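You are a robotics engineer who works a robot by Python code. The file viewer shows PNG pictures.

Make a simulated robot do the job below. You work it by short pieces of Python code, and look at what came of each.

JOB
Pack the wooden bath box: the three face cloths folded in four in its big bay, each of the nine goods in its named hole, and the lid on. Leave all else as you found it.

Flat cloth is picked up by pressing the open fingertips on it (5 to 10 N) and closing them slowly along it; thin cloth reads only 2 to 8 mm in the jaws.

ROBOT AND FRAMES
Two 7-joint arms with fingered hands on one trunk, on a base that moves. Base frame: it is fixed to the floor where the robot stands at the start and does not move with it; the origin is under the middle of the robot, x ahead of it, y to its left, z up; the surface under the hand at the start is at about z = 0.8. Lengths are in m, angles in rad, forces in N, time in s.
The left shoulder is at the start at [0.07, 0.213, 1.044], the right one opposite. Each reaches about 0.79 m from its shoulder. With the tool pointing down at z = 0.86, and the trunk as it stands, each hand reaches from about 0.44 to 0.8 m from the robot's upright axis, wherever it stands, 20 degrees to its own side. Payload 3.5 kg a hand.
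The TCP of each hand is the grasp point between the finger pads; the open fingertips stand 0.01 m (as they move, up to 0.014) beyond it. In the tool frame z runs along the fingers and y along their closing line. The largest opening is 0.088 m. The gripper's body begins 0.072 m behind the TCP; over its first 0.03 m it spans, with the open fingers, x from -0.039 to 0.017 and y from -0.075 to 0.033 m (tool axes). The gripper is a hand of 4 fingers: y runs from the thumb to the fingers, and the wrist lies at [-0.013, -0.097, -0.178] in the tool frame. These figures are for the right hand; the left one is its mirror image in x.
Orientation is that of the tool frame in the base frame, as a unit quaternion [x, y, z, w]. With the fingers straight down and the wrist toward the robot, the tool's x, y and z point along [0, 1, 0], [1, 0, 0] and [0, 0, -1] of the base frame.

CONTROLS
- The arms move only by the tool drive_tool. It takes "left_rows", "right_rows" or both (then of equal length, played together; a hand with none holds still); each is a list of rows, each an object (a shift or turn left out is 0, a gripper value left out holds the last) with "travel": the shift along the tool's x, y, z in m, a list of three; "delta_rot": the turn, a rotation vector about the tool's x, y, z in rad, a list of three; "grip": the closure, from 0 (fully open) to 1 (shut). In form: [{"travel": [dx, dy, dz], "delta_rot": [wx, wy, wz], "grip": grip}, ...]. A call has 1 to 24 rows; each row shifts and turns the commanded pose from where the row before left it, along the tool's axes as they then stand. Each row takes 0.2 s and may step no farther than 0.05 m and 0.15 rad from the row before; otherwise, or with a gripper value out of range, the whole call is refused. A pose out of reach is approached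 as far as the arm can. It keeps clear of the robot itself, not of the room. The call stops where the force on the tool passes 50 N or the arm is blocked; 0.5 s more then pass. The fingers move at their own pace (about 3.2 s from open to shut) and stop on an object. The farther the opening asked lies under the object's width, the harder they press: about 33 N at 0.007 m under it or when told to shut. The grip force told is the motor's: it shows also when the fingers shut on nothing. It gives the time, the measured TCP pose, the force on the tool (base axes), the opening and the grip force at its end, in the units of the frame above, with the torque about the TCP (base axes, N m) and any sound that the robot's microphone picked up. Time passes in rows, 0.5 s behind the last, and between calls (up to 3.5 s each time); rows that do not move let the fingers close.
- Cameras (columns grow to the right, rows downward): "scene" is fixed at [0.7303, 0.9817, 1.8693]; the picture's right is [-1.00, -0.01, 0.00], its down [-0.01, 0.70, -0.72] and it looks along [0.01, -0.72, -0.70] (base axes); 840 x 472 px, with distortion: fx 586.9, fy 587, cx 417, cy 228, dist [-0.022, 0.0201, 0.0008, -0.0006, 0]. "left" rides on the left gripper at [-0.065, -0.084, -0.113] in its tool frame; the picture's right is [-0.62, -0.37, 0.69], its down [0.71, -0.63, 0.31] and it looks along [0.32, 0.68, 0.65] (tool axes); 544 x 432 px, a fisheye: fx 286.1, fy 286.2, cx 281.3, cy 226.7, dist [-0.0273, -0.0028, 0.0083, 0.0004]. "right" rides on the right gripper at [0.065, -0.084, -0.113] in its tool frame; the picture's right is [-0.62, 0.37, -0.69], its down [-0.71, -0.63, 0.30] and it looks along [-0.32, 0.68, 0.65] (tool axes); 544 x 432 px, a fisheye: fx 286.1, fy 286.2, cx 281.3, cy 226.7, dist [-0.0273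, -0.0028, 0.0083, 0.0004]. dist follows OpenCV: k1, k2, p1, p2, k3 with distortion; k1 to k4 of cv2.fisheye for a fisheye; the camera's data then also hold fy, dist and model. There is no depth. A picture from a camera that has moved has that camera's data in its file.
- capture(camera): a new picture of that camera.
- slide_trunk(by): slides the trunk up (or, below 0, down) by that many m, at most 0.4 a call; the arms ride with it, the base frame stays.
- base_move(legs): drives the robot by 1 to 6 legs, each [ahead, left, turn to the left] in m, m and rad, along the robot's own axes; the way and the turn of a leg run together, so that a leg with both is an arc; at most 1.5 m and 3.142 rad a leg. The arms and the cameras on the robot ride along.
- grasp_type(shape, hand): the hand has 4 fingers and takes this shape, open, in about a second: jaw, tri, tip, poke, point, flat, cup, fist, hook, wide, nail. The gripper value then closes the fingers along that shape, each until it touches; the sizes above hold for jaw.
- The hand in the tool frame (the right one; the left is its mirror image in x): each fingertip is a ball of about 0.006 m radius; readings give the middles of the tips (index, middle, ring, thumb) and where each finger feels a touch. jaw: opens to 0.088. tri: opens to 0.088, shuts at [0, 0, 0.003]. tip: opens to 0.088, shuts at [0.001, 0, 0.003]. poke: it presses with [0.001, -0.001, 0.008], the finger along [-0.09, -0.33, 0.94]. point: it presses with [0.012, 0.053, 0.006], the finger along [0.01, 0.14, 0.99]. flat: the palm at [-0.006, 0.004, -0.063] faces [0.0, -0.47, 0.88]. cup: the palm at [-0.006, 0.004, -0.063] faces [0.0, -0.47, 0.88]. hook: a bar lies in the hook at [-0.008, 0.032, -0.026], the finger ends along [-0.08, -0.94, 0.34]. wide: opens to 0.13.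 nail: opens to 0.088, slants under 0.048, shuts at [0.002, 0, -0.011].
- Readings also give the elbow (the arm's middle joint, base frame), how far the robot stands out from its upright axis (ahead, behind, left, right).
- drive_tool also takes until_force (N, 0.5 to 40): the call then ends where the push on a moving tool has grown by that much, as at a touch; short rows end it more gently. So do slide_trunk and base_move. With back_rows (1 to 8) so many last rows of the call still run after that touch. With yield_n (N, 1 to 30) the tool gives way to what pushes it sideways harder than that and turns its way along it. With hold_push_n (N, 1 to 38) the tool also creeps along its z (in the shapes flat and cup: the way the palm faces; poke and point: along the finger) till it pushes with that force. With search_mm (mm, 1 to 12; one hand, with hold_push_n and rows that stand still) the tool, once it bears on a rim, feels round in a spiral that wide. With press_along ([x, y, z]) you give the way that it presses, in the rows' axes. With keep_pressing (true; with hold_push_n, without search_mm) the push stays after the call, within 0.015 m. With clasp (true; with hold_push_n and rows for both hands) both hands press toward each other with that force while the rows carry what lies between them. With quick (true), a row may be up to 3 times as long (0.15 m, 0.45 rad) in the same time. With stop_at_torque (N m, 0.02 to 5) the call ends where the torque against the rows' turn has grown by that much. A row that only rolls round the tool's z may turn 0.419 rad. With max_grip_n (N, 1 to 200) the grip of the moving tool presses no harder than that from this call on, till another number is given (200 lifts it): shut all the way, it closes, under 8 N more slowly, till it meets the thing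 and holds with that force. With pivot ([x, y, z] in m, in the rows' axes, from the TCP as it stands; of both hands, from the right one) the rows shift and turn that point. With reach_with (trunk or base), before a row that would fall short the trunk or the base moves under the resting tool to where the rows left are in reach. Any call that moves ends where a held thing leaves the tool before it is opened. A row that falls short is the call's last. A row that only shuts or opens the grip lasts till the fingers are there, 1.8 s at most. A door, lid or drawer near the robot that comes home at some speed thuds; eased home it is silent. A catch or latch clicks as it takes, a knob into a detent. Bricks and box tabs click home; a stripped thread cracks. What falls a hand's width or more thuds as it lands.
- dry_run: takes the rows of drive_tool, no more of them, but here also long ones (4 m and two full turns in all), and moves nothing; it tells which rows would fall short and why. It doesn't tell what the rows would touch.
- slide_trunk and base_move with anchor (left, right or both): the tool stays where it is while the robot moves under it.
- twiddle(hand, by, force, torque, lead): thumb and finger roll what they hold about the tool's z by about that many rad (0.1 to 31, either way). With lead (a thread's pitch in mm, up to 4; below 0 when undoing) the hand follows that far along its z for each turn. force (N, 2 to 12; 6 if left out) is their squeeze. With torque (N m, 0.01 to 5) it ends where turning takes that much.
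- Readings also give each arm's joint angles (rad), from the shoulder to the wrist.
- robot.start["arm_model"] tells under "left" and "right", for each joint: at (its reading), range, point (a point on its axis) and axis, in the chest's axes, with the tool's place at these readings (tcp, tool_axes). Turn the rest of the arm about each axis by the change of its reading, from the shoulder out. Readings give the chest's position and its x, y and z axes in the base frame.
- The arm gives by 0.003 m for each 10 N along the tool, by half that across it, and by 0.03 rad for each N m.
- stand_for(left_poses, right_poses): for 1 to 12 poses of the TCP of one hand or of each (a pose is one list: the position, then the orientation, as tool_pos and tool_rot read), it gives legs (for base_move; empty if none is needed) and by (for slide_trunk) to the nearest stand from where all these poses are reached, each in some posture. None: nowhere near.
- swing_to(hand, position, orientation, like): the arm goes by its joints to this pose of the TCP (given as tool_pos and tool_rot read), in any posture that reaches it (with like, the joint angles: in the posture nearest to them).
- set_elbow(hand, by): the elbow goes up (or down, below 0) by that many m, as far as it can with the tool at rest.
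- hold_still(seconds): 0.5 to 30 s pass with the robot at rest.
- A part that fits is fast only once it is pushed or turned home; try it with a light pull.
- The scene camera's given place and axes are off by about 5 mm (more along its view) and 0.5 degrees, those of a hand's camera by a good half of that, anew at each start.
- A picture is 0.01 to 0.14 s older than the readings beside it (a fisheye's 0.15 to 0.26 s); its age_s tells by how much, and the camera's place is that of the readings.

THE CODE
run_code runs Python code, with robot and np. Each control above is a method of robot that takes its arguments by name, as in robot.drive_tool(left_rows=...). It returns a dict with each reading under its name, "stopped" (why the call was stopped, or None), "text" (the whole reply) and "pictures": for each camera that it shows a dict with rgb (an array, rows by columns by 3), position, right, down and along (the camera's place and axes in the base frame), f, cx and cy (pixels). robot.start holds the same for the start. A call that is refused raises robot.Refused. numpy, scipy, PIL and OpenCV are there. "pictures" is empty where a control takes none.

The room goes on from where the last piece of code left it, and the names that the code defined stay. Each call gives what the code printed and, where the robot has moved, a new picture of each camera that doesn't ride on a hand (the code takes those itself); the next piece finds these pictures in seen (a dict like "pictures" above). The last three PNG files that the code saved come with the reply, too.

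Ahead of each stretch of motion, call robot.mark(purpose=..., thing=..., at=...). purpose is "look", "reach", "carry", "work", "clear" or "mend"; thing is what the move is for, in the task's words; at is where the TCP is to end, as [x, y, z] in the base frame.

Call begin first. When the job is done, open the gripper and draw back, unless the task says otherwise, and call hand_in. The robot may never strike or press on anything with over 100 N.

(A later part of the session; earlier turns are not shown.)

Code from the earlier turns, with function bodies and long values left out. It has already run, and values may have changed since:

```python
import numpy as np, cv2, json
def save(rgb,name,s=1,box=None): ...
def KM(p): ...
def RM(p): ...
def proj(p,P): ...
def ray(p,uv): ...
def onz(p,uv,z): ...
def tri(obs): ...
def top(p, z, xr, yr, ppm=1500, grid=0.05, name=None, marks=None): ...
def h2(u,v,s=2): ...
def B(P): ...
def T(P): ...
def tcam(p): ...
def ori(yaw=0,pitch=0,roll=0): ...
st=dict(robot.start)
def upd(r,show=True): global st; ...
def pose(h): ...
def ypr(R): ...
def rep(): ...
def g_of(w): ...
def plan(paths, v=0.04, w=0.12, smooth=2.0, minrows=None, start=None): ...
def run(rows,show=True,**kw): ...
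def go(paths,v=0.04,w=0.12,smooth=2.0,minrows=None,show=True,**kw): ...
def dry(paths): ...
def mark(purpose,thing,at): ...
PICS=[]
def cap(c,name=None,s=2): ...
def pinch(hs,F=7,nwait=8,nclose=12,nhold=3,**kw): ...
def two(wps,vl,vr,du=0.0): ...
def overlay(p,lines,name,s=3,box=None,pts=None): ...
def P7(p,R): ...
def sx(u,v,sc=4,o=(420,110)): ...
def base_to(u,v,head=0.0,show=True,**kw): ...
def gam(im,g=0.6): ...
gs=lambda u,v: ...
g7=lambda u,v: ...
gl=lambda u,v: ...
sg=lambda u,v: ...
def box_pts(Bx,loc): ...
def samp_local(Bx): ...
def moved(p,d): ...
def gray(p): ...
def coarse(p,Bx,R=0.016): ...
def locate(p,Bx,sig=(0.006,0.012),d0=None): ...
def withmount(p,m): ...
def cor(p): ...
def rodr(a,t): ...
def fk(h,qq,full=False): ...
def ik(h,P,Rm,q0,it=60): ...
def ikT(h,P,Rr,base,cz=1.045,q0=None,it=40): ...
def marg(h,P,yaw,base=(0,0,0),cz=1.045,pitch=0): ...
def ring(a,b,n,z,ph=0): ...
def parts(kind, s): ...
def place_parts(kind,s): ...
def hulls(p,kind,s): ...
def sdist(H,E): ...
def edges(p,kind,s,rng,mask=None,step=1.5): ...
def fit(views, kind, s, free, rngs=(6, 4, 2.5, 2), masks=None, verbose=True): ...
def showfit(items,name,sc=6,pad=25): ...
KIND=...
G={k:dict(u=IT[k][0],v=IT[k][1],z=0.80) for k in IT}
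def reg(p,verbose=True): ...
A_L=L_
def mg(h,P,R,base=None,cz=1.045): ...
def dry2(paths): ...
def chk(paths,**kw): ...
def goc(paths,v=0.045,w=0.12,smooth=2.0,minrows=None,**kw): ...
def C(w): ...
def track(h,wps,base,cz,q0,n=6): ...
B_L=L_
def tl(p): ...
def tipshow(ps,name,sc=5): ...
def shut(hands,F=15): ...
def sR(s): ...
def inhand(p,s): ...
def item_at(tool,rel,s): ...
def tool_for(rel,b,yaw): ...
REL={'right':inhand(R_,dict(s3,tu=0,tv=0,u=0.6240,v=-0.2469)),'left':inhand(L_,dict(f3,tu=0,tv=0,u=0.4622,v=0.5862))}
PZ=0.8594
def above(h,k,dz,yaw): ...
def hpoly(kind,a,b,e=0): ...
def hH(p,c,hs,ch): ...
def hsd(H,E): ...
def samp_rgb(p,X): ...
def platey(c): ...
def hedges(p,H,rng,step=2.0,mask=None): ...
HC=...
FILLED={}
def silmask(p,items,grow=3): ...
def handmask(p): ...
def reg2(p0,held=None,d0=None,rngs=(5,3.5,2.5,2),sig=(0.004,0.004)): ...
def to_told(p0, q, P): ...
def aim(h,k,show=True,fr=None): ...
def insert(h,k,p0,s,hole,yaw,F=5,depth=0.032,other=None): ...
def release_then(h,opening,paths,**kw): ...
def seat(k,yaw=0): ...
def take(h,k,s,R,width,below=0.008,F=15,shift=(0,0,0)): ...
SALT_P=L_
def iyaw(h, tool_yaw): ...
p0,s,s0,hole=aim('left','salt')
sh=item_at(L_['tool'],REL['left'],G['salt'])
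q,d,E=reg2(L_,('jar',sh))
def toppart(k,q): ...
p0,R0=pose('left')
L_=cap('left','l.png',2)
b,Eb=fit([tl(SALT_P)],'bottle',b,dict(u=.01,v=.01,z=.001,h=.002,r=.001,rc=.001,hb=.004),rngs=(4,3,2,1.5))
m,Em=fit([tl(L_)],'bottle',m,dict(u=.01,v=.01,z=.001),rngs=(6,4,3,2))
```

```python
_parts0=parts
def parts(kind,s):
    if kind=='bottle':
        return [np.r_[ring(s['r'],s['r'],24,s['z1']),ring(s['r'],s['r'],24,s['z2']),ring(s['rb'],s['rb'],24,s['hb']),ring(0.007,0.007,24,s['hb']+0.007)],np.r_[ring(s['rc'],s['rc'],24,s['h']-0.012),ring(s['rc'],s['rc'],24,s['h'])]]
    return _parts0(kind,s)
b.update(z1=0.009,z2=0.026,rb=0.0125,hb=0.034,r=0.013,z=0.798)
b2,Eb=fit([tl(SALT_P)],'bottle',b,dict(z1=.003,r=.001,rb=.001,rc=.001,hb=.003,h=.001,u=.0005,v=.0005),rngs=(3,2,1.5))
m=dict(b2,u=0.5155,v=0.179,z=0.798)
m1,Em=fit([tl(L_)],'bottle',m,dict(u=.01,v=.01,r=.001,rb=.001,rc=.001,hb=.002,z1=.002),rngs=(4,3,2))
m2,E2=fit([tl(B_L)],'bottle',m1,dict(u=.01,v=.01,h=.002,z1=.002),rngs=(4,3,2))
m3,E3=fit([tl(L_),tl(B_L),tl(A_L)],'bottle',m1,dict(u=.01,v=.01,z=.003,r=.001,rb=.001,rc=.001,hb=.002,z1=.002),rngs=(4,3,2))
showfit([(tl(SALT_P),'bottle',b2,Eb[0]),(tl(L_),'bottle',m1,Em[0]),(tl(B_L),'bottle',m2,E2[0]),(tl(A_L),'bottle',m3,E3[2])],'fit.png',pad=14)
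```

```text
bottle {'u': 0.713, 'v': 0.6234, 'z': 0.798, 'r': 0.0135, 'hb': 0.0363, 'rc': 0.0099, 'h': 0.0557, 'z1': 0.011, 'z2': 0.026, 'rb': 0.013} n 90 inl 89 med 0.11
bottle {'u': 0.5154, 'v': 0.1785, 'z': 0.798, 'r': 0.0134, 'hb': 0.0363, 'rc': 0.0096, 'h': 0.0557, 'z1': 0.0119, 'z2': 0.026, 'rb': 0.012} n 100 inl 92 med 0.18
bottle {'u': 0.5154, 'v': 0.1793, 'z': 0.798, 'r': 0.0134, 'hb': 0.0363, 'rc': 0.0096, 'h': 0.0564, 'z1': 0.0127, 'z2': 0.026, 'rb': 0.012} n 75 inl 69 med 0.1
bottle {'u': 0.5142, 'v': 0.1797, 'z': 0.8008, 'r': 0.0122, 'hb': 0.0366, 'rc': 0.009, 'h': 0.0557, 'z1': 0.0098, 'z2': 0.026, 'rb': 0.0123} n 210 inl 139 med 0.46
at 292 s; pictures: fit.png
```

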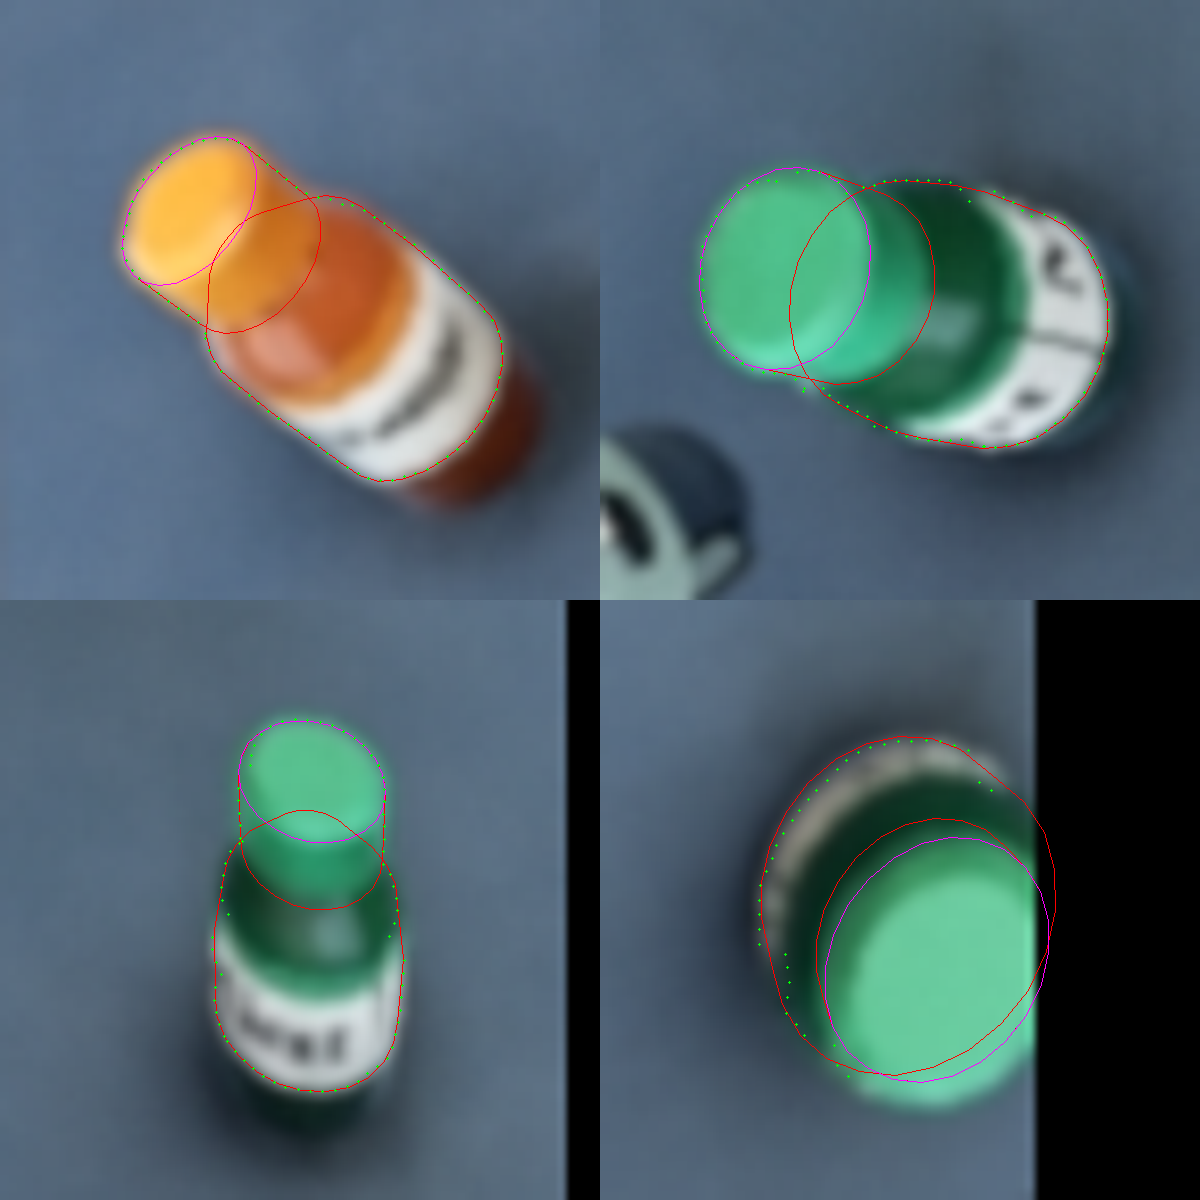

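```python
G['mint']=dict(m1,z1=0.0115)
Rm=ori(-60)
r=take('left','mint',G['mint'],Rm,0.019,below=0.0035,F=10,shift=Rm.apply([0,-0.001,0]))
L_=cap('left')
s3,Es=fit([tl(L_)],'bottle',dict(G['mint'],tu=0,tv=0),dict(u=.003,v=.003,z=.001,tu=.04,tv=.04),rngs=(4,2.5,2))
showfit([(tl(L_),'bottle',s3,Es[0])],'fit.png',pad=25)
print(st['left_fingertips'])
```

```text
rows 7
t=295.4 stopped=None base(uv)=[ 0.1439 -0.0147] head=-0.4 chestz=1.185
  left [0.5152 0.1795 0.8506] [-60.1   0.3  -0.1] F [-0.3  0.3  0.1] open 0.0118 gf 10.2
  right [ 0.6583 -0.3295  0.9576] [15.  -0.1  0.4] F [-0.4  0.2 -0.7] open 0.0363 gf 0.1
  | left_mean force: [-0.11, 0.3, 0.25] | left_touch: [[-0.0053, 0.008, 0.0026], [0.0039, 0.0054, 0.0023], -, [-0.0009, -0.0102, 0.0017]] | right_mean force: [-0.38, 0.22, -0.59] | left joints allow a turn about the tool's z of: [2.269, -0.873]
bottle {'u': 0.5157, 'v': 0.1793, 'z': 0.7983, 'r': 0.0134, 'hb': 0.0363, 'rc': 0.0096, 'h': 0.0557, 'z1': 0.0115, 'z2': 0.026, 'rb': 0.012, 'tu': 0.0, 'tv': -1.9} n 124 inl 101 med 0.23
[[-0.0068, 0.0123, 0.0026], [0.0064, 0.0092, 0.0037], [0.0216, -0.0062, -0.0508], [0.0001, -0.014, 0.0023]]
at 295 s; pictures: scene, fit.png
```

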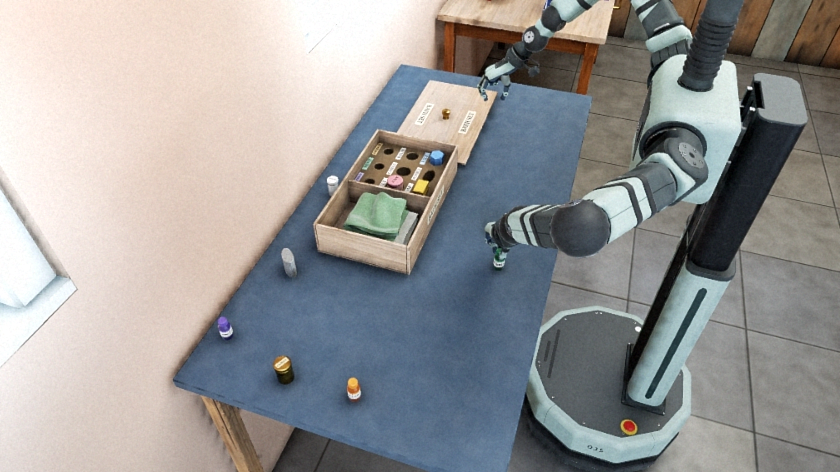

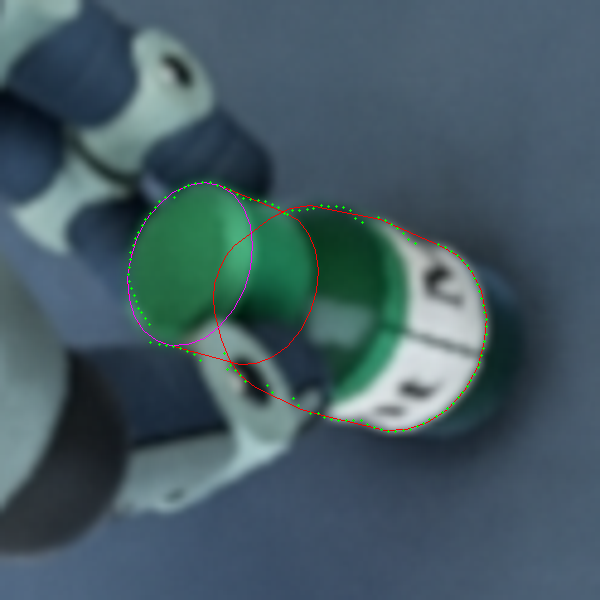

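```python
G['mint']=s3; REL['left']=inhand(L_,s3)
def test_stand(bu,bv):
    sh=np.array([0.1439-bu,-0.0147-bv,0]); print('stand',bu,bv)
    def tt(nm,h,w,pre):
        o='right' if h=='left' else 'left'
        park=((0.62,-0.40,0.96),ori(10)) if o=='right' else ((0.64,0.42,0.95),ori(10))
        W=[(np.array(pre[0]),pre[1])]+[(np.array(p)+sh,R) for p,R in w]
        t=chk({h:W,o:[park]*len(W)},v=0.045); print('  ',nm,t[:230])
    preL=((0.60,0.15,0.96),ori(-40)); preR=((0.66,-0.30,0.96),ori(15))
    tt('mint+orange','left',[((0.905,-0.032,0.95),ori(-40)),((0.905,-0.032,0.877),ori(-40)),((0.9,0,0.93),ori(-40)),((0.85,0.35,0.93),ori(0,0,-10)),((0.712,0.623,0.897),ori(40,0,-10)),((0.712,0.623,0.85),ori(40,0,-10)),((0.712,0.623,0.89),ori(40,0,-10)),((0.85,0.38,0.965),ori(0,0,-10)),((0.905,-0.103,0.965),ori(-35,0,-10)),((0.905,-0.103,0.877),ori(-35,0,-10))],preL)
    tt('candle','left',[((0.85,0.35,0.93),ori(0)),((0.861,0.625,0.897),ori(35)),((0.861,0.625,0.845),ori(35)),((0.861,0.625,0.89),ori(35)),((0.85,0.38,0.965),ori(0)),((0.833,-0.031,0.965),ori(-35)),((0.833,-0.031,0.87),ori(-35))],preL)
    tt('lavender','left',[((0.9,0.35,0.93),ori(0)),((1.037,0.572,0.897),ori(28)),((1.037,0.572,0.85),ori(28)),((1.03,0.57,0.89),ori(28)),((0.95,0.38,0.965),ori(0)),((0.905,0.04,0.965),ori(-25)),((0.905,0.04,0.877),ori(-25))],preL)
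    tt('pumice','left',[((0.99,0.353,0.92),ori(45,0,-15)),((0.99,0.353,0.843),ori(45,0,-15)),((0.99,0.353,0.93),ori(45,0,-15)),((0.85,0.15,0.965),ori(10,0,-15)),((0.7616,-0.031,0.965),ori(0,0,-15)),((0.7616,-0.031,0.87),ori(0,0,-15))],preL)
    tt('balm','right',[((1.015,0.045,0.93),ori(65)),((1.015,0.045,0.845),ori(65)),((1.015,0.045,0.965),ori(65)),((0.833,-0.103,0.965),ori(15)),((0.833,-0.103,0.87),ori(15))],preR)
    tt('lid','right',[((0.82,-0.385,0.89),ori(15)),((0.82,-0.385,0.84),ori(15)),((0.82,-0.385,0.95),ori(15)),((0.834,0.0625,0.95),ori(15)),((0.834,0.0625,0.92),ori(15))],preR)
test_stand(0.385,0.05)
test_stand(0.385,0.08)
```

```text
stand 0.385 0.05
   mint+orange every row is in reach
   candle every row is in reach
   lavender every row is in reach
   pumice every row is in reach
   balm every row is in reach
   lid every row is in reach
stand 0.385 0.08
   mint+orange every row is in reach
   candle every row is in reach
   lavender every row is in reach
   pumice every row is in reach
   balm every row is in reach
   lid every row is in reach
at 295 s; pictures: scene
```

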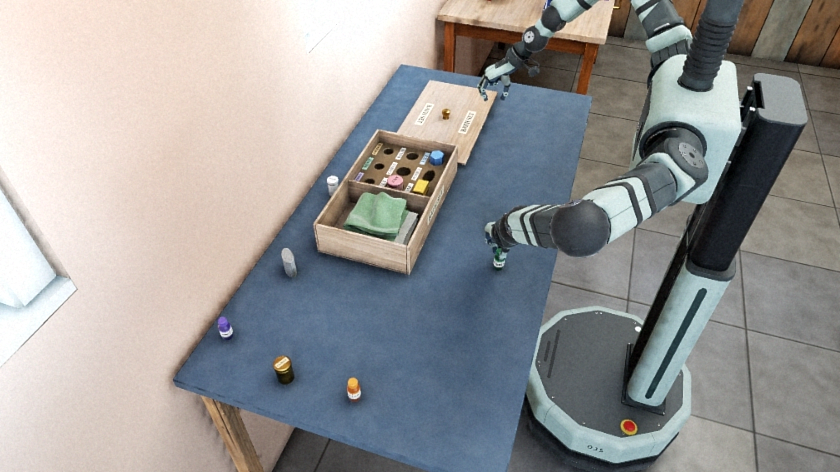

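```python
yw=iyaw('left',-40)
pL,RL=above('left','mint',0.015,yw); print(pL,ypr(RL),yw)
p0,R0=pose('left')
mark('carry','mint',pL)
goc({'left':[(p0+[0,0,0.05],None,1.0),((0.60,0.03,0.975),ori(-50),None),((0.66,-0.10,0.978),RL,None)]},v=[0.03,0.045,0.04],smooth=1.5)
base_to(0.38,0.065,0)
print(pose('left')[0])
L_=cap('left','l.png',2); R_=cap('right','r.png',2)
```

```text
[ 0.9038 -0.0319  0.9242] [-39.9   2.   -1. ] 20.1
rows 11
t=298.2 stopped=None base(uv)=[ 0.1439 -0.0147] head=-0.4 chestz=1.185
  left [ 0.6597 -0.1015  0.9764] [-40.    1.7  -1.1] F [-0.2  0.4 -0.4] open 0.0107 gf 10.3
  right [ 0.6583 -0.33    0.9576] [15.  -0.1  0.4] F [-0.5  0.  -0.5] open 0.0363 gf 0.1
  | left_touch: [[-0.0041, 0.0084, 0.0039], [0.0048, 0.0061, 0.0042], -, [-0.0004, -0.0102, 0.0034]] | left joints allow a turn about the tool's z of: [1.92, -1.047]
t=300.7 stopped=None base(uv)=[0.379  0.0634] head=-0.3 chestz=1.185
  left [ 0.8993 -0.0219  0.9753] [-40.    1.5  -0.9] F [-0.   0.1 -0.5] open 0.0104 gf 9.8
  right [ 0.8983 -0.2509  0.9568] [15.1 -0.2  0.5] F [-0.5  0.2 -0.5] open 0.0363 gf 0.0
  | left_touch: [[-0.0046, 0.008, 0.0032], [0.0044, 0.0059, 0.0041], -, [0.0004, -0.0092, 0.0031]]
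[ 0.8993 -0.0219  0.9753]
at 301 s; pictures: scene, l.png, r.png
```

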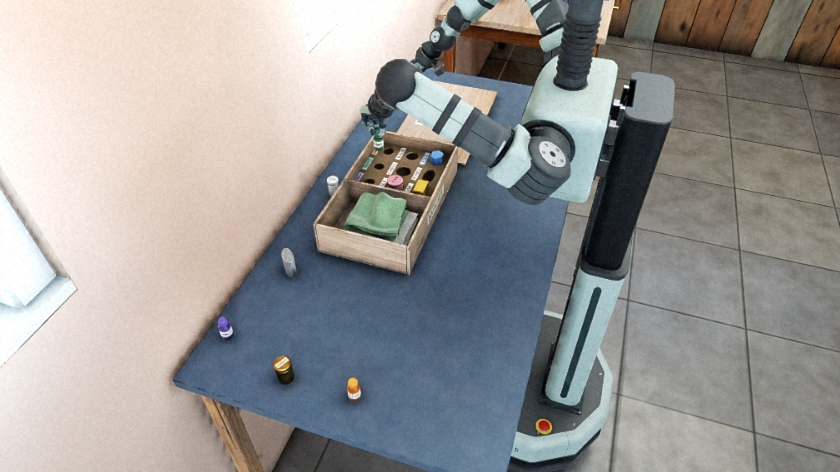

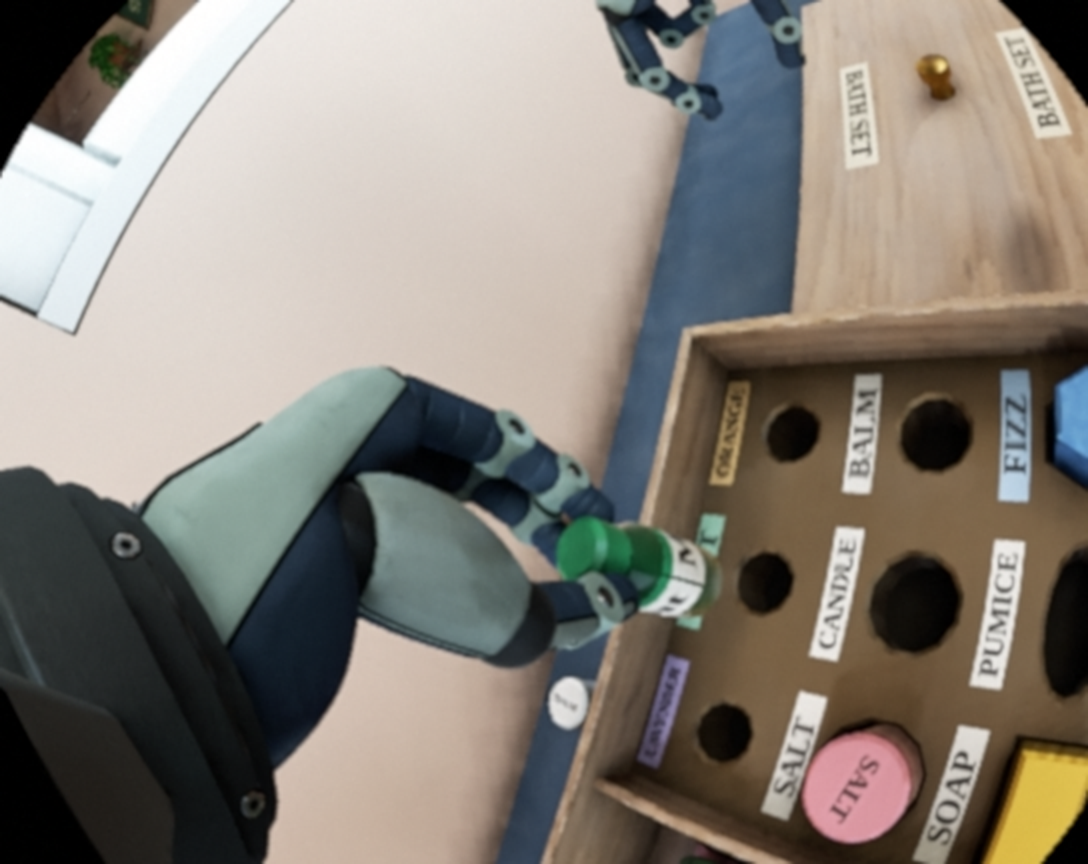

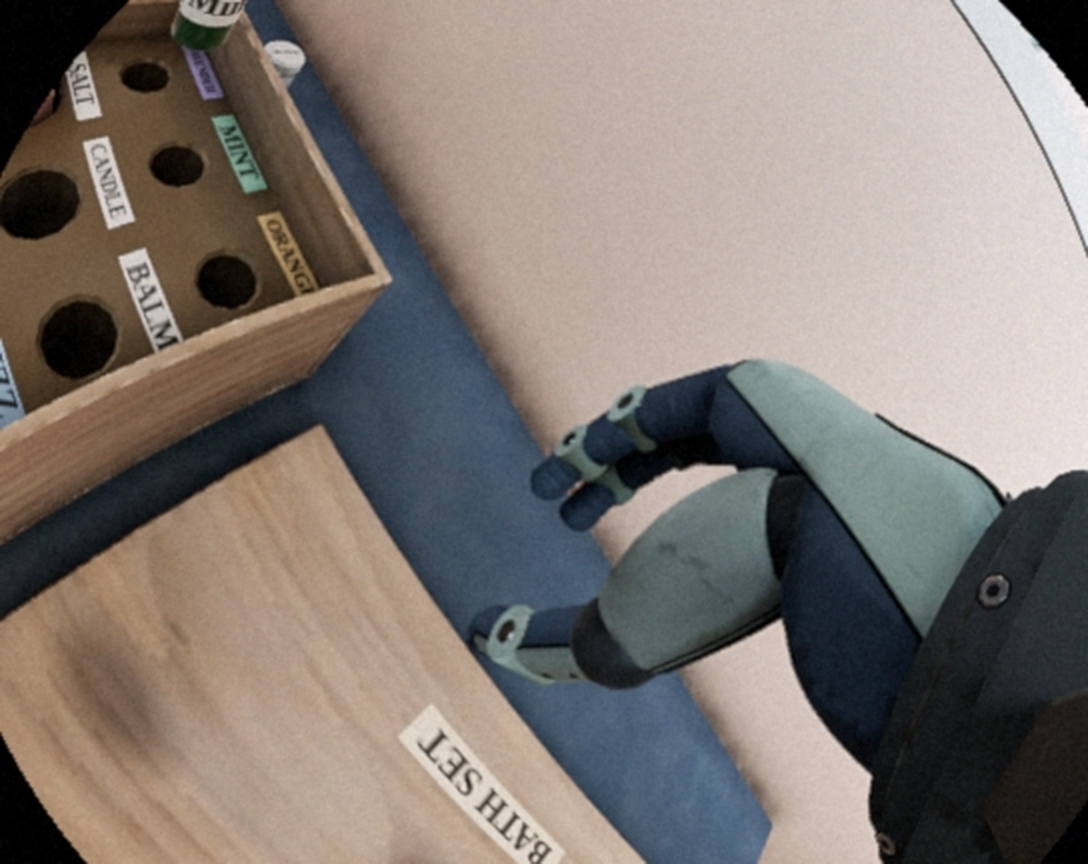

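```python
FAR_L=L_; FAR_R=R_
p0,s,s0,hole=aim('left','mint')
qL,d,E=reg2(p0,('bottle',s)); qR,dR,ER=reg2(R_)
def to_box(p0,q,P):
    t=tl(p0); Aq=np.array([q['right'],q['down'],q['along']]); At=np.array([t['right'],t['down'],t['along']])
    return q['position']+Aq.T@(At@(np.asarray(P)-t['position']))
bb=to_box(p0,qL,[s['u'],s['v'],s['z']]); print(bb)
sb=dict(s,u=bb[0],v=bb[1],z=bb[2])
Rm=sR(sb).as_matrix()
overlay(qR,[((np.r_[ring(rr,rr,24,z),ring(rr,rr,24,z)[:1]]@Rm.T+bb),(255,0,0)) for rr,z in ((0.0125,0),(0.013,0.0115))],'ov.png',8,(70,0,150,60))
```

```text
bottle {'u': 0.9002, 'v': -0.023, 'z': 0.9215, 'r': 0.0134, 'hb': 0.0363, 'rc': 0.0096, 'h': 0.0557, 'z1': 0.0115, 'z2': 0.026, 'rb': 0.012, 'tu': 2.1, 'tv': 0.3, 'yaw': 20.0} n 118 inl 92 med 0.3
reg2 [-1.2 -1.2  1.2] [ 0.33 -0.23 -0.1 ] labels 156 holes {'lavender': 45, 'mint': 46, 'orange': 43, 'candle': 72, 'balm': 58, 'pumice': 44} inl 438 of 464 med 0.16
item moved in hand [-0.   0.1 -1.5] hole told [ 0.9052 -0.0334  0.8554] hole-foot mm [  5.1 -10.4 -66. ]
reg2 [-1.2 -1.2  1.2] [ 0.33 -0.23 -0.1 ] labels 156 holes {'lavender': 45, 'mint': 46, 'orange': 43, 'candle': 72, 'balm': 58, 'pumice': 44} inl 438 of 464 med 0.16
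reg2 [-3.4 -2.3  0.3] [-0.22  0.01 -0.11] labels 109 holes {'lavender': 32, 'mint': 38, 'orange': 45, 'candle': 39, 'balm': 54} inl 311 of 317 med 0.2
[ 0.9002 -0.0216  0.9255]
at 301 s; pictures: aim.png, ov.png
```

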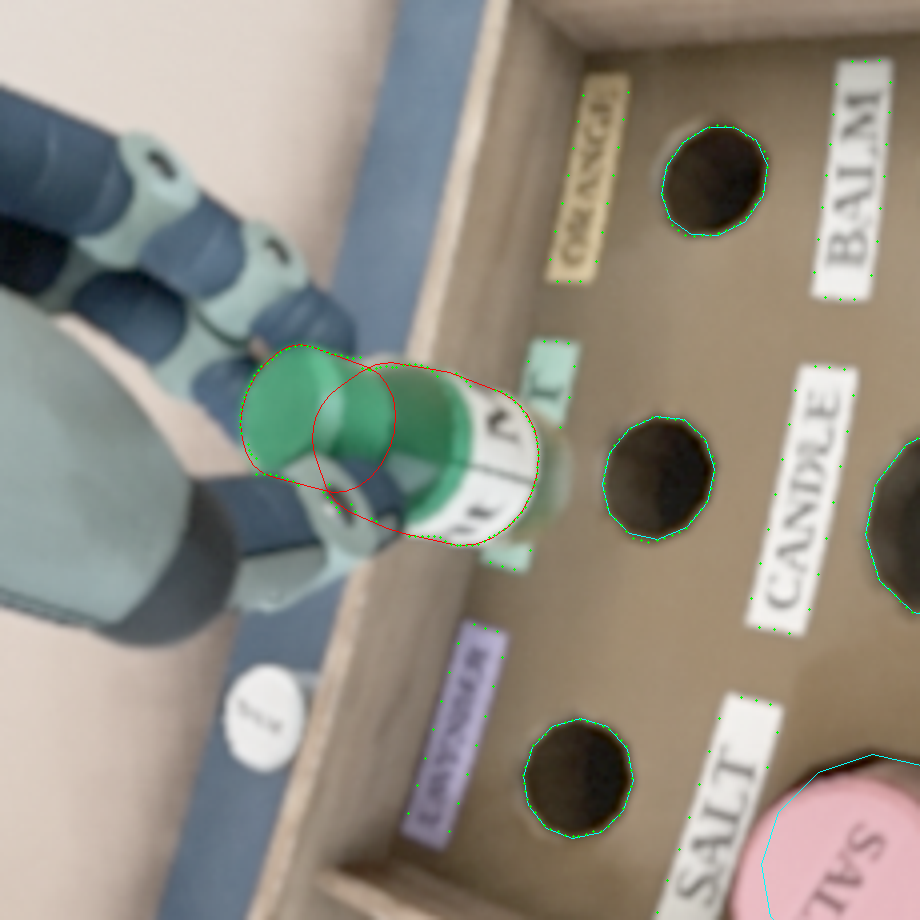

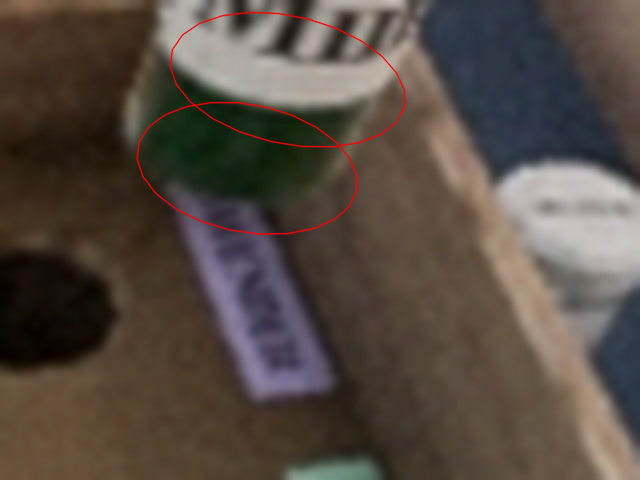

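```python
sb2=dict(sb,u=bb[0]-0.002,z=bb[2]+0.003)
sb2,Es=fit([qL,qR],'bottle',sb2,dict(u=.005,v=.005,z=.005,tu=.04,tv=.04,r=.001,rc=.001,rb=.001,h=.002,hb=.002),rngs=(3,2,1.5))
print('shift box frame mm',np.round((np.array([sb2['u'],sb2['v'],sb2['z']])-bb)*1000,1))
showfit([(qL,'bottle',sb2,Es[0]),(qR,'bottle',sb2,Es[1])],'fit.png',pad=20)
ft=to_told(p0,qL,[sb2['u'],sb2['v'],sb2['z']]); P,R=p0['tool']
print('foot in tool',np.round(R.inv().apply(ft-P),4),'cap mid in tool',np.round(R.inv().apply(ft+sR(sb2).apply([0,0,sb2['h']-0.006])-P),4), 'old cap mid',np.round(R.inv().apply(np.array([s['u'],s['v'],s['z']])+sR(s).apply([0,0,s['h']-0.006])-P),4))
print(st['left_fingertips'])
tipshow([(tl(p0),st['left_fingertips'])],'tips.png')
```

```text
bottle {'u': 0.8975, 'v': -0.0215, 'z': 0.9305, 'r': 0.0131, 'hb': 0.0404, 'rc': 0.0091, 'h': 0.0552, 'z1': 0.0115, 'z2': 0.026, 'rb': 0.0112, 'tu': -0.3, 'tv': 0.1, 'yaw': 20.0} n 142 inl 125 med 0.2
shift box frame mm [-2.7  0.2  5. ]
foot in tool [-0.0011 -0.002   0.0488] cap mid in tool [-0.002  -0.001  -0.0004] old cap mid [0.0011 0.0025 0.0042]
[[-0.0068, 0.0123, 0.0026], [0.0078, 0.0089, 0.0043], [0.0213, -0.0048, -0.0544], [0.0001, -0.014, 0.0023]]
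at 301 s; pictures: fit.png, tips.png
```

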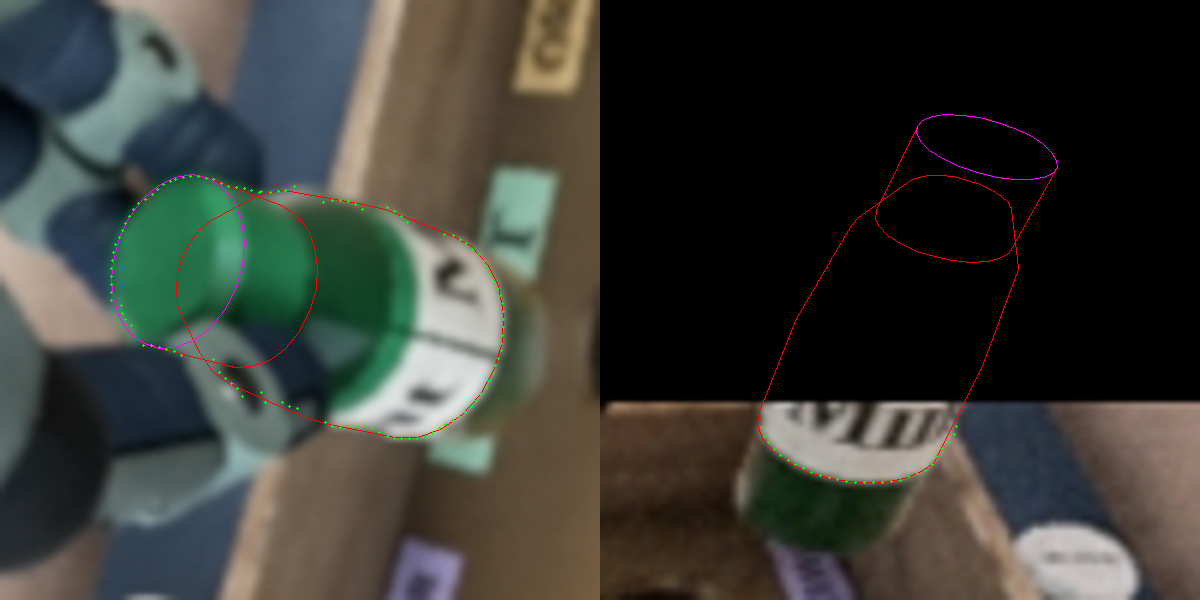

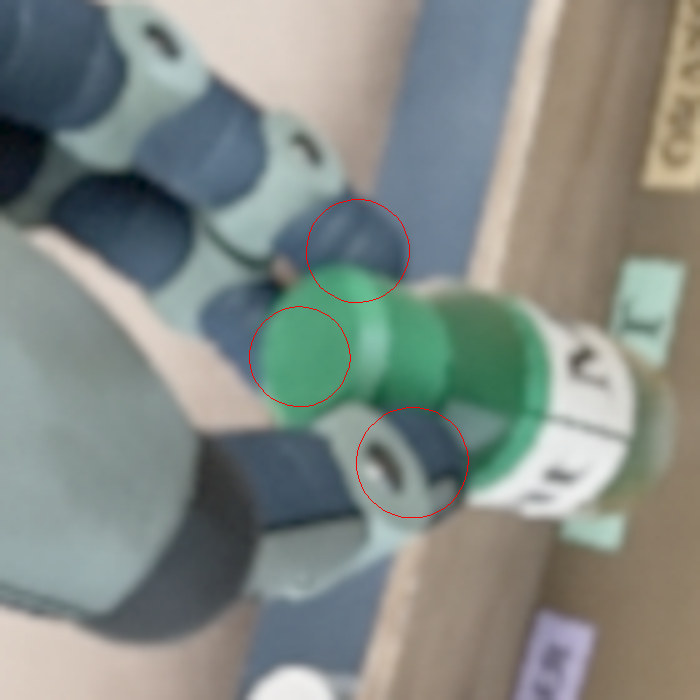

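```python
G['mint']=dict(sb2,u=ft[0],v=ft[1],z=ft[2]); REL['left']=inhand(p0,G['mint'])
yw=iyaw('left',-40)
pL,RL=tool_for(REL['left'],hole+[0,0,0.010],yw); print(pL,ypr(RL))
mark('carry','mint',pL)
goc({'left':[(pL+[0,0,0.025],RL,1.0),(pL,RL,None)]},v=[0.03,0.02],smooth=1.5)
def aim2(h,k,other=None,fr=None,masks=None):
    p0=cap(h); kind=KIND[k]; s0=item_at(p0['tool'],REL[h],G[k])
    q,d,E=reg2(p0,(kind,s0)); hole=to_told(p0,q,[*HC[k],PZ])
    bb=to_box(p0,q,[s0['u'],s0['v'],s0['z']]); sb=dict(s0,u=bb[0],v=bb[1],z=bb[2]); views=[q]
    if other:
        po=cap(other); q2,d2,E2=reg2(po,None); views.append(q2)
    fr=fr or dict(u=.0015,v=.0015,z=.0015,tu=.025,tv=.025,**({'yaw':.04} if kind in('box','oval','hex') else {}))
    sb,Es=fit(views,kind,sb,fr,rngs=(3,2,1.5),masks=masks)
    ft=to_told(p0,q,[sb['u'],sb['v'],sb['z']]); s=dict(sb,u=ft[0],v=ft[1],z=ft[2])
    print('item moved in hand',np.round((ft-[s0['u'],s0['v'],s0['z']])*1000,1),'hole-foot mm',np.round((hole-ft)*1000,1))
    P,R=p0['tool']; T=[t for t in st.get(h+'_touch') or [] if t is not None]
    if T:
        loc=sR(s).inv().apply(P+R.apply(np.array(T))-ft); print('touches in item frame',np.round(loc*1000,1).tolist(),'radii',np.round(np.hypot(loc[:,0],loc[:,1])*1000,1))
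    showfit([(v_,kind,sb,E_) for v_,E_ in zip(views,Es)],'fit.png',pad=30)
    return p0,s,s0,hole
p0,s,s0,hole=aim2('left','mint','right')
```

```text
[ 0.9072 -0.0326  0.9142] [-40.    1.3  -1. ]
rows 5
t=302.1 stopped=None base(uv)=[0.3791 0.0635] head=-0.3 chestz=1.185
  left [ 0.9064 -0.033   0.915 ] [-40.    1.5  -0.9] F [-0.1  0.3 -0.2] open 0.0104 gf 9.9
  right [ 0.8972 -0.2511  0.9572] [15.  -0.1  0.6] F [-0.5  0.2 -0.4] open 0.0363 gf 0.1
  | left_touch: [[-0.0053, 0.0085, 0.0023], [0.0051, 0.0055, 0.0041], -, [0.0002, -0.0103, 0.0027]] | left joints allow a turn about the tool's z of: [1.571, -1.047]
reg2 [2.  0.5 2.3] [ 0.32  0.06 -0.04] labels 141 holes {'lavender': 53, 'mint': 28, 'orange': 52, 'candle': 79, 'balm': 74} inl 388 of 427 med 0.2
reg2 [-1.5 -1.2 -0.7] [-0.27  0.04 -0.11] labels 84 holes {'lavender': 32, 'mint': 24, 'orange': 43, 'candle': 38, 'balm': 58} inl 267 of 279 med 0.2
bottle {'u': 0.907, 'v': -0.0307, 'z': 0.8706, 'r': 0.0131, 'hb': 0.0404, 'rc': 0.0091, 'h': 0.0552, 'z1': 0.0115, 'z2': 0.026, 'rb': 0.0112, 'tu': 0.9, 'tv': 0.0, 'yaw': 20.0} n 205 inl 169 med 0.21
item moved in hand [-0.   0.1 -0.2] hole-foot mm [ -1.5  -1.  -11.2]
touches in item frame [[1.0, -9.6, 47.1], [8.5, -1.9, 45.1], [-3.6, 9.4, 45.9]] radii [ 9.7  8.7 10. ]
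at 302 s; pictures: scene, fit.png
```

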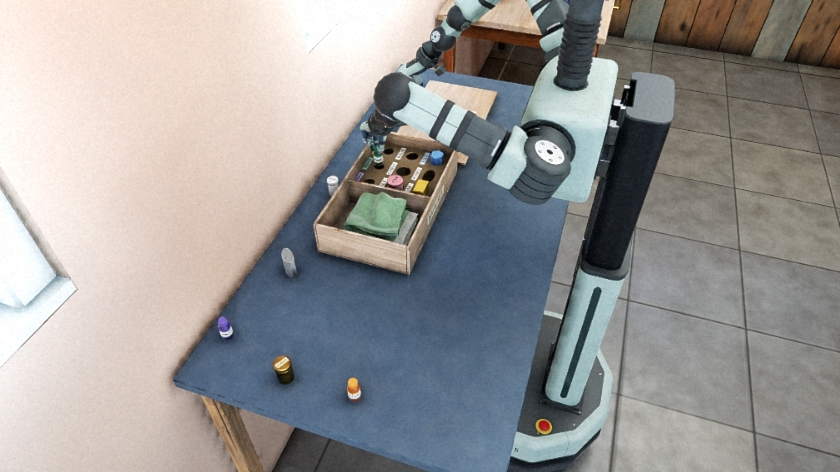

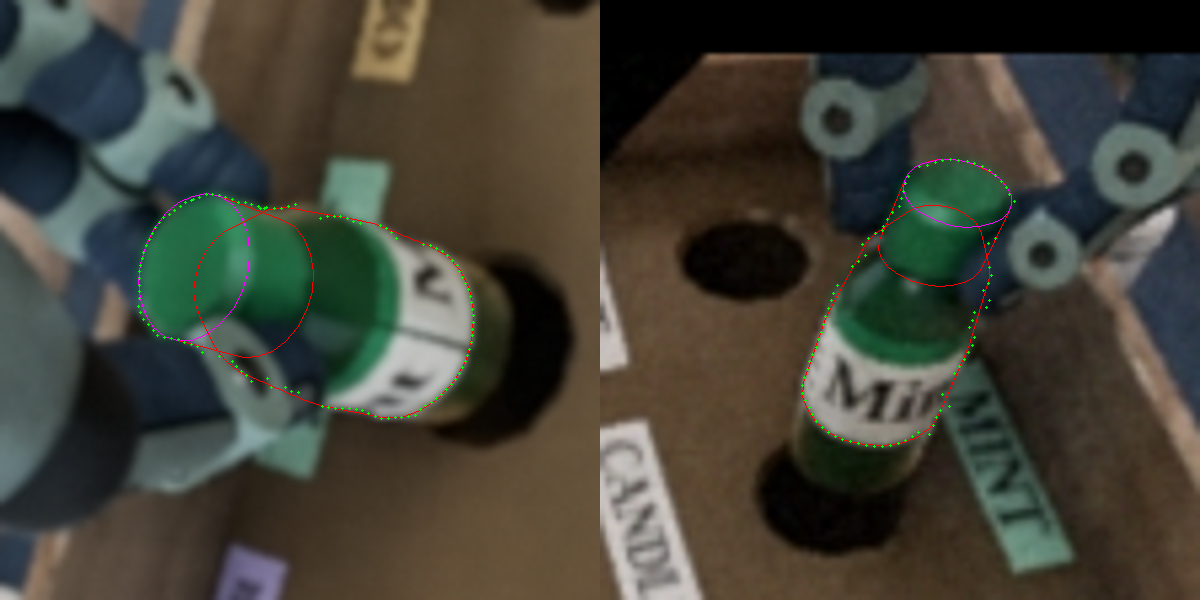

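```python
pl,pr=PICS[-2],PICS[-1]
save(gam(pl['rgb']),'a.png',6,(220,180,360,340)); save(gam(pr['rgb']),'b.png',6,(60,0,200,110))
```

```text
at 302 s; pictures: a.png, b.png
```

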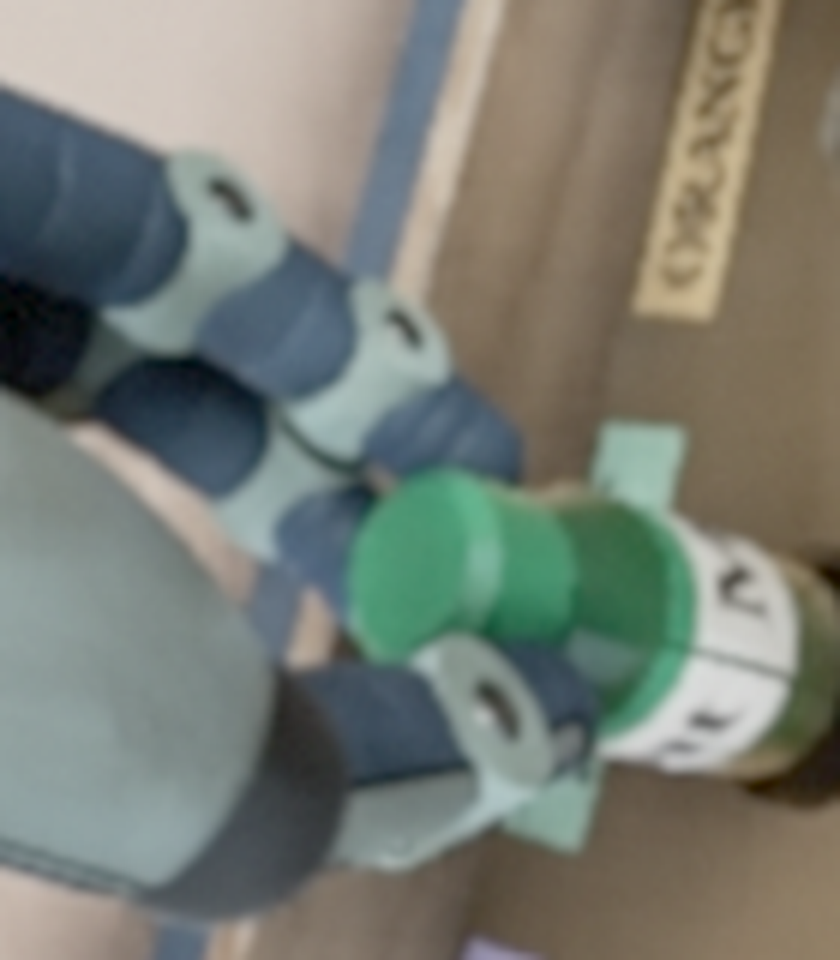

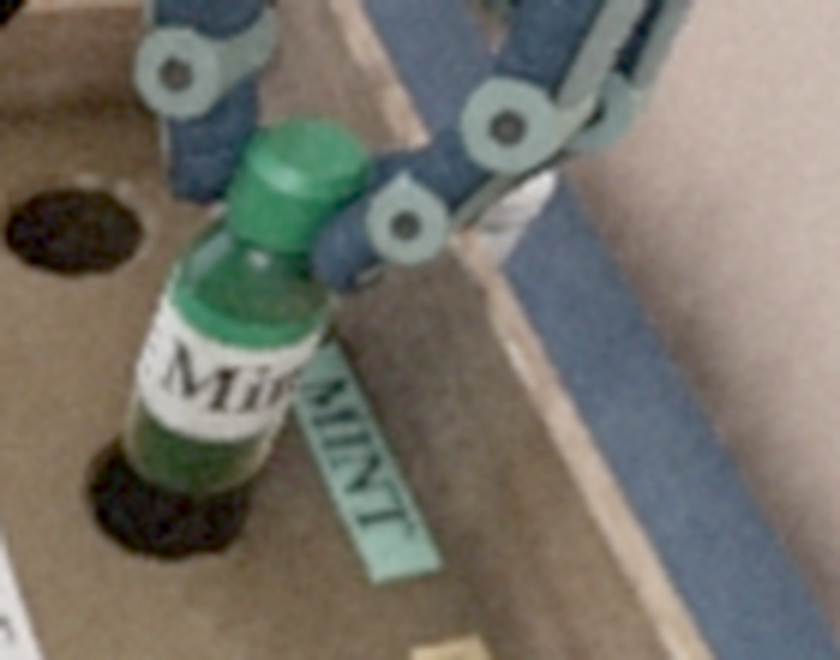

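```python
qL,d,E=reg2(pl,('bottle',s)); qR,dR,ER=reg2(pr)
P,R=pl['tool']
for nm,a,b_ in (('PIP',(230,202),(507,126)),('DIP',(404,328),(406,225)),('thumb IP',(498,710),(176,74))):
    X=tri([(qL,sx(*a,6,(220,180))),(qR,sx(*b_,6,(60,0)))]); X=X[0] if isinstance(X,tuple) else X
    print(nm,np.round(X,4),'tool',np.round(R.inv().apply(to_told(pl,qL,X)-P),4))
```

```text
reg2 [2.  0.5 2.3] [ 0.32  0.06 -0.04] labels 141 holes {'lavender': 53, 'mint': 28, 'orange': 52, 'candle': 79, 'balm': 74} inl 388 of 427 med 0.2
reg2 [-1.5 -1.2 -0.7] [-0.27  0.04 -0.11] labels 84 holes {'lavender': 32, 'mint': 24, 'orange': 43, 'candle': 38, 'balm': 58} inl 267 of 279 med 0.2
PIP [ 0.9179 -0.0566  0.9499] tool [-0.0148  0.0247 -0.0295]
DIP [ 0.9141 -0.0519  0.9294] tool [-0.0134  0.0183 -0.0092]
thumb IP [ 0.8875 -0.0202  0.9338] tool [-0.0063 -0.0224 -0.0146]
at 302 s; pictures: none, as the robot has not moved
```

```python
r=insert('left','mint',p0,s,hole,np.degrees(s['yaw']),F=4,depth=0.032)
L_=cap('left','l.png',2); R_=cap('right','r.png',2)
```

```text
rows 10
t=304.7 stopped=stopped in row 10 (left hand): the force on the tool changed by as much as was asked; the commanded pose now lies on the row's line, as far along as the tool got base(uv)=[0.3791 0.0635] head=-0.3 chestz=1.185
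  left [ 0.9037 -0.0342  0.8753] [-40.1   2.1  -0.5] F [0.1 0.  0.9] open 0.01 gf 10.2
  right [ 0.8973 -0.2511  0.9571] [15.  -0.1  0.6] F [-0.6  0.4 -0.4] open 0.0363 gf 0.0
  | left_touch: [[-0.007, 0.0076, 0.0037], [0.004, 0.0059, 0.0044], -, [-0.0014, -0.0095, 0.0032]] | left joints allow a turn about the tool's z of: [1.571, -1.047] | stopped in row 10 (left hand): the force on the tool changed by as much as was asked; the commanded pose now lies on the row's line, as far along as the tool got
foot below plate mm 28.5 side [-0.5 -0.2]
at 305 s; pictures: scene, l.png, r.png
```

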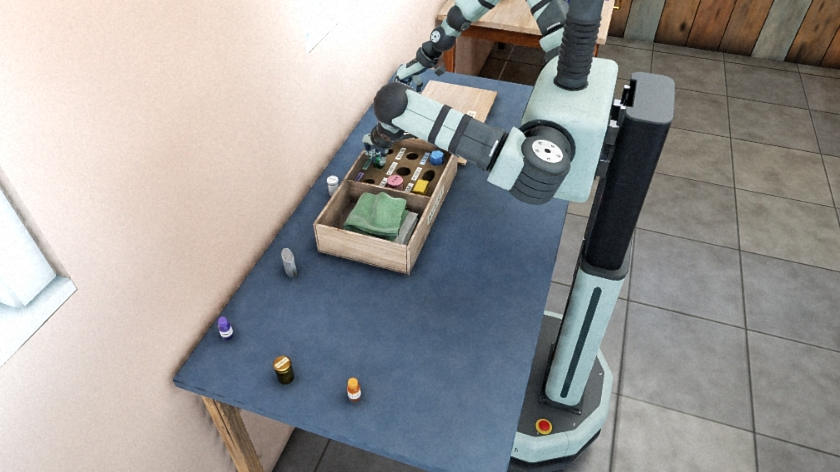

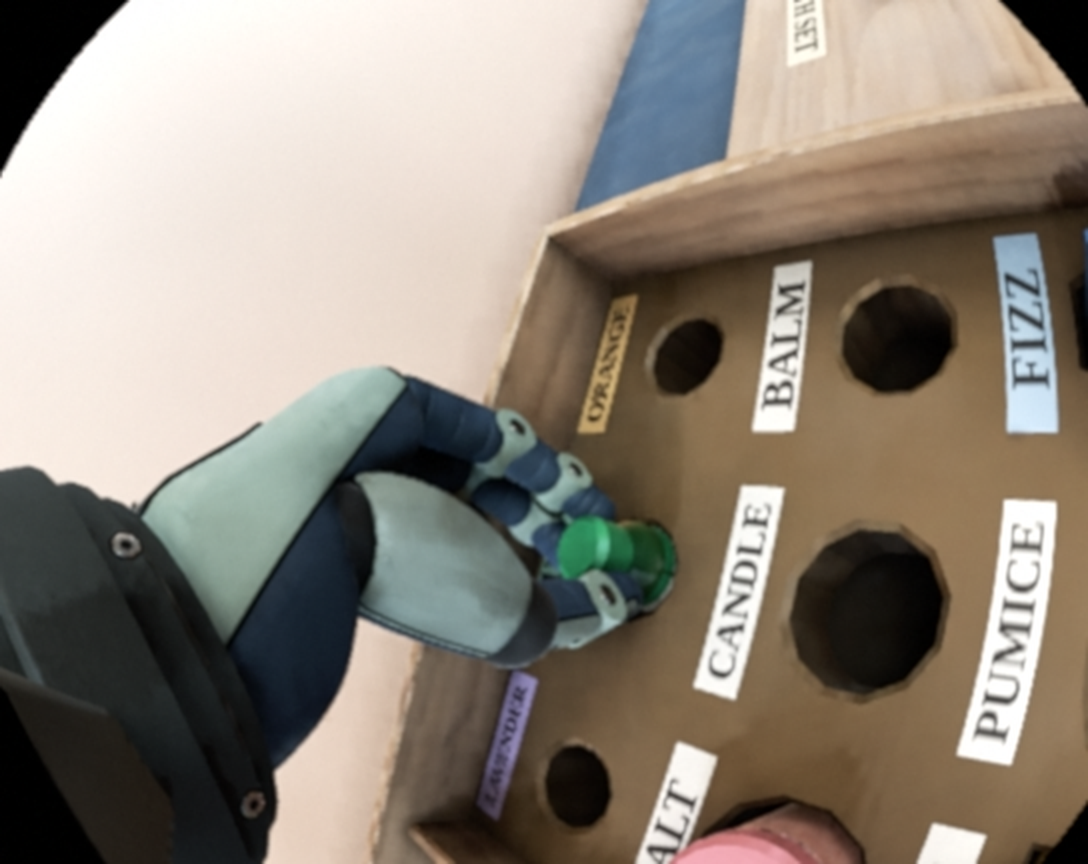

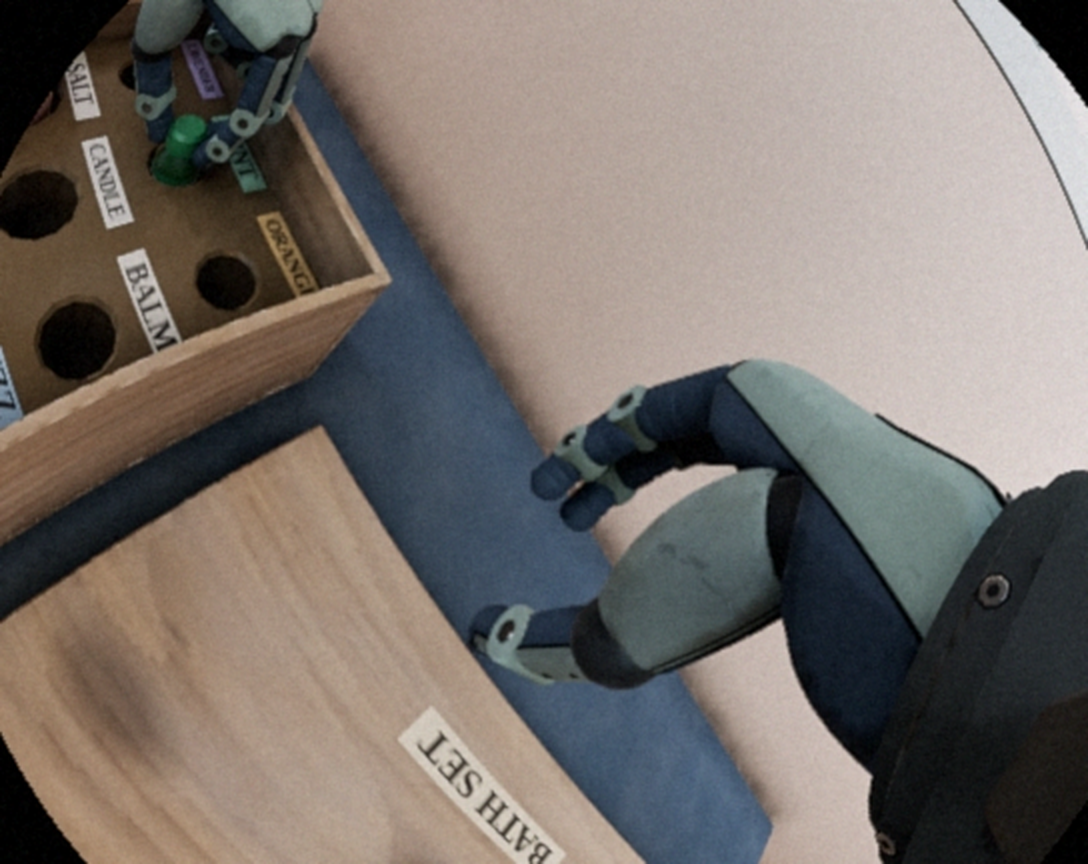

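```python
seat('mint')
qa,_,_=reg2(FAR_L,None); qb,_,_=reg2(FAR_R,None)
X=tri([(qa,h2(568,702)),(qb,h2(284,53))]); X=X[0] if isinstance(X,tuple) else X; print('balm top',X)
bt=to_told(FAR_R,qb,X); print(bt)
p0,R0=pose('left'); pr,Rr=pose('right')
mark('reach','orange and balm',(0.712,0.623,0.897))
release_then('left',0.027,{'left':[(p0+[0,0,0.055],None,None),((0.87,0.25,0.935),ori(-10,0,-7),g_of(0.035)),((0.78,0.50,0.925),ori(22,0,-10),g_of(0.038)),((0.712,0.623,0.897),ori(40,0,-10),None)],
  'right':[(pr+[0.005,0.01,0],None,None),((0.96,-0.12,0.955),ori(40),g_of(0.048)),((bt[0]-0.005,bt[1]-0.015,0.945),ori(60),g_of(0.048)),((bt[0],bt[1],0.912),ori(65),None)]},v=[0.028,0.045,0.045,0.04])
L_=cap('left','l.png',2); R_=cap('right','r.png',2)
```

```text
reg2 [-1.  -1.1  1.2] [ 0.32 -0.17 -0.09] labels 155 holes {'lavender': 45, 'orange': 43, 'candle': 72, 'balm': 58, 'pumice': 44} inl 392 of 417 med 0.16
reg2 [-3.4 -2.4  0.2] [-0.19  0.   -0.1 ] labels 108 holes {'lavender': 32, 'orange': 45, 'candle': 39, 'balm': 54} inl 271 of 278 med 0.2
balm top [1.0057 0.056  0.8549]
[1.0092 0.0613 0.858 ]
rows 21
t=311.1 stopped=None base(uv)=[0.379  0.0634] head=-0.3 chestz=1.185
  left [0.7135 0.6236 0.8978] [39.8  0.1 -9.8] F [-0.2  0.3  0.1] open 0.0374 gf 0.0
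  right [1.0086 0.0616 0.9121] [65.1 -0.   0.1] F [-0.4  0.1 -0.5] open 0.0474 gf 0.0
  | left joints allow a turn about the tool's z of: [1.571, -0.698] | right joints allow a turn about the tool's z of: [1.571, -0.349]
at 311 s; pictures: scene, l.png, r.png
```

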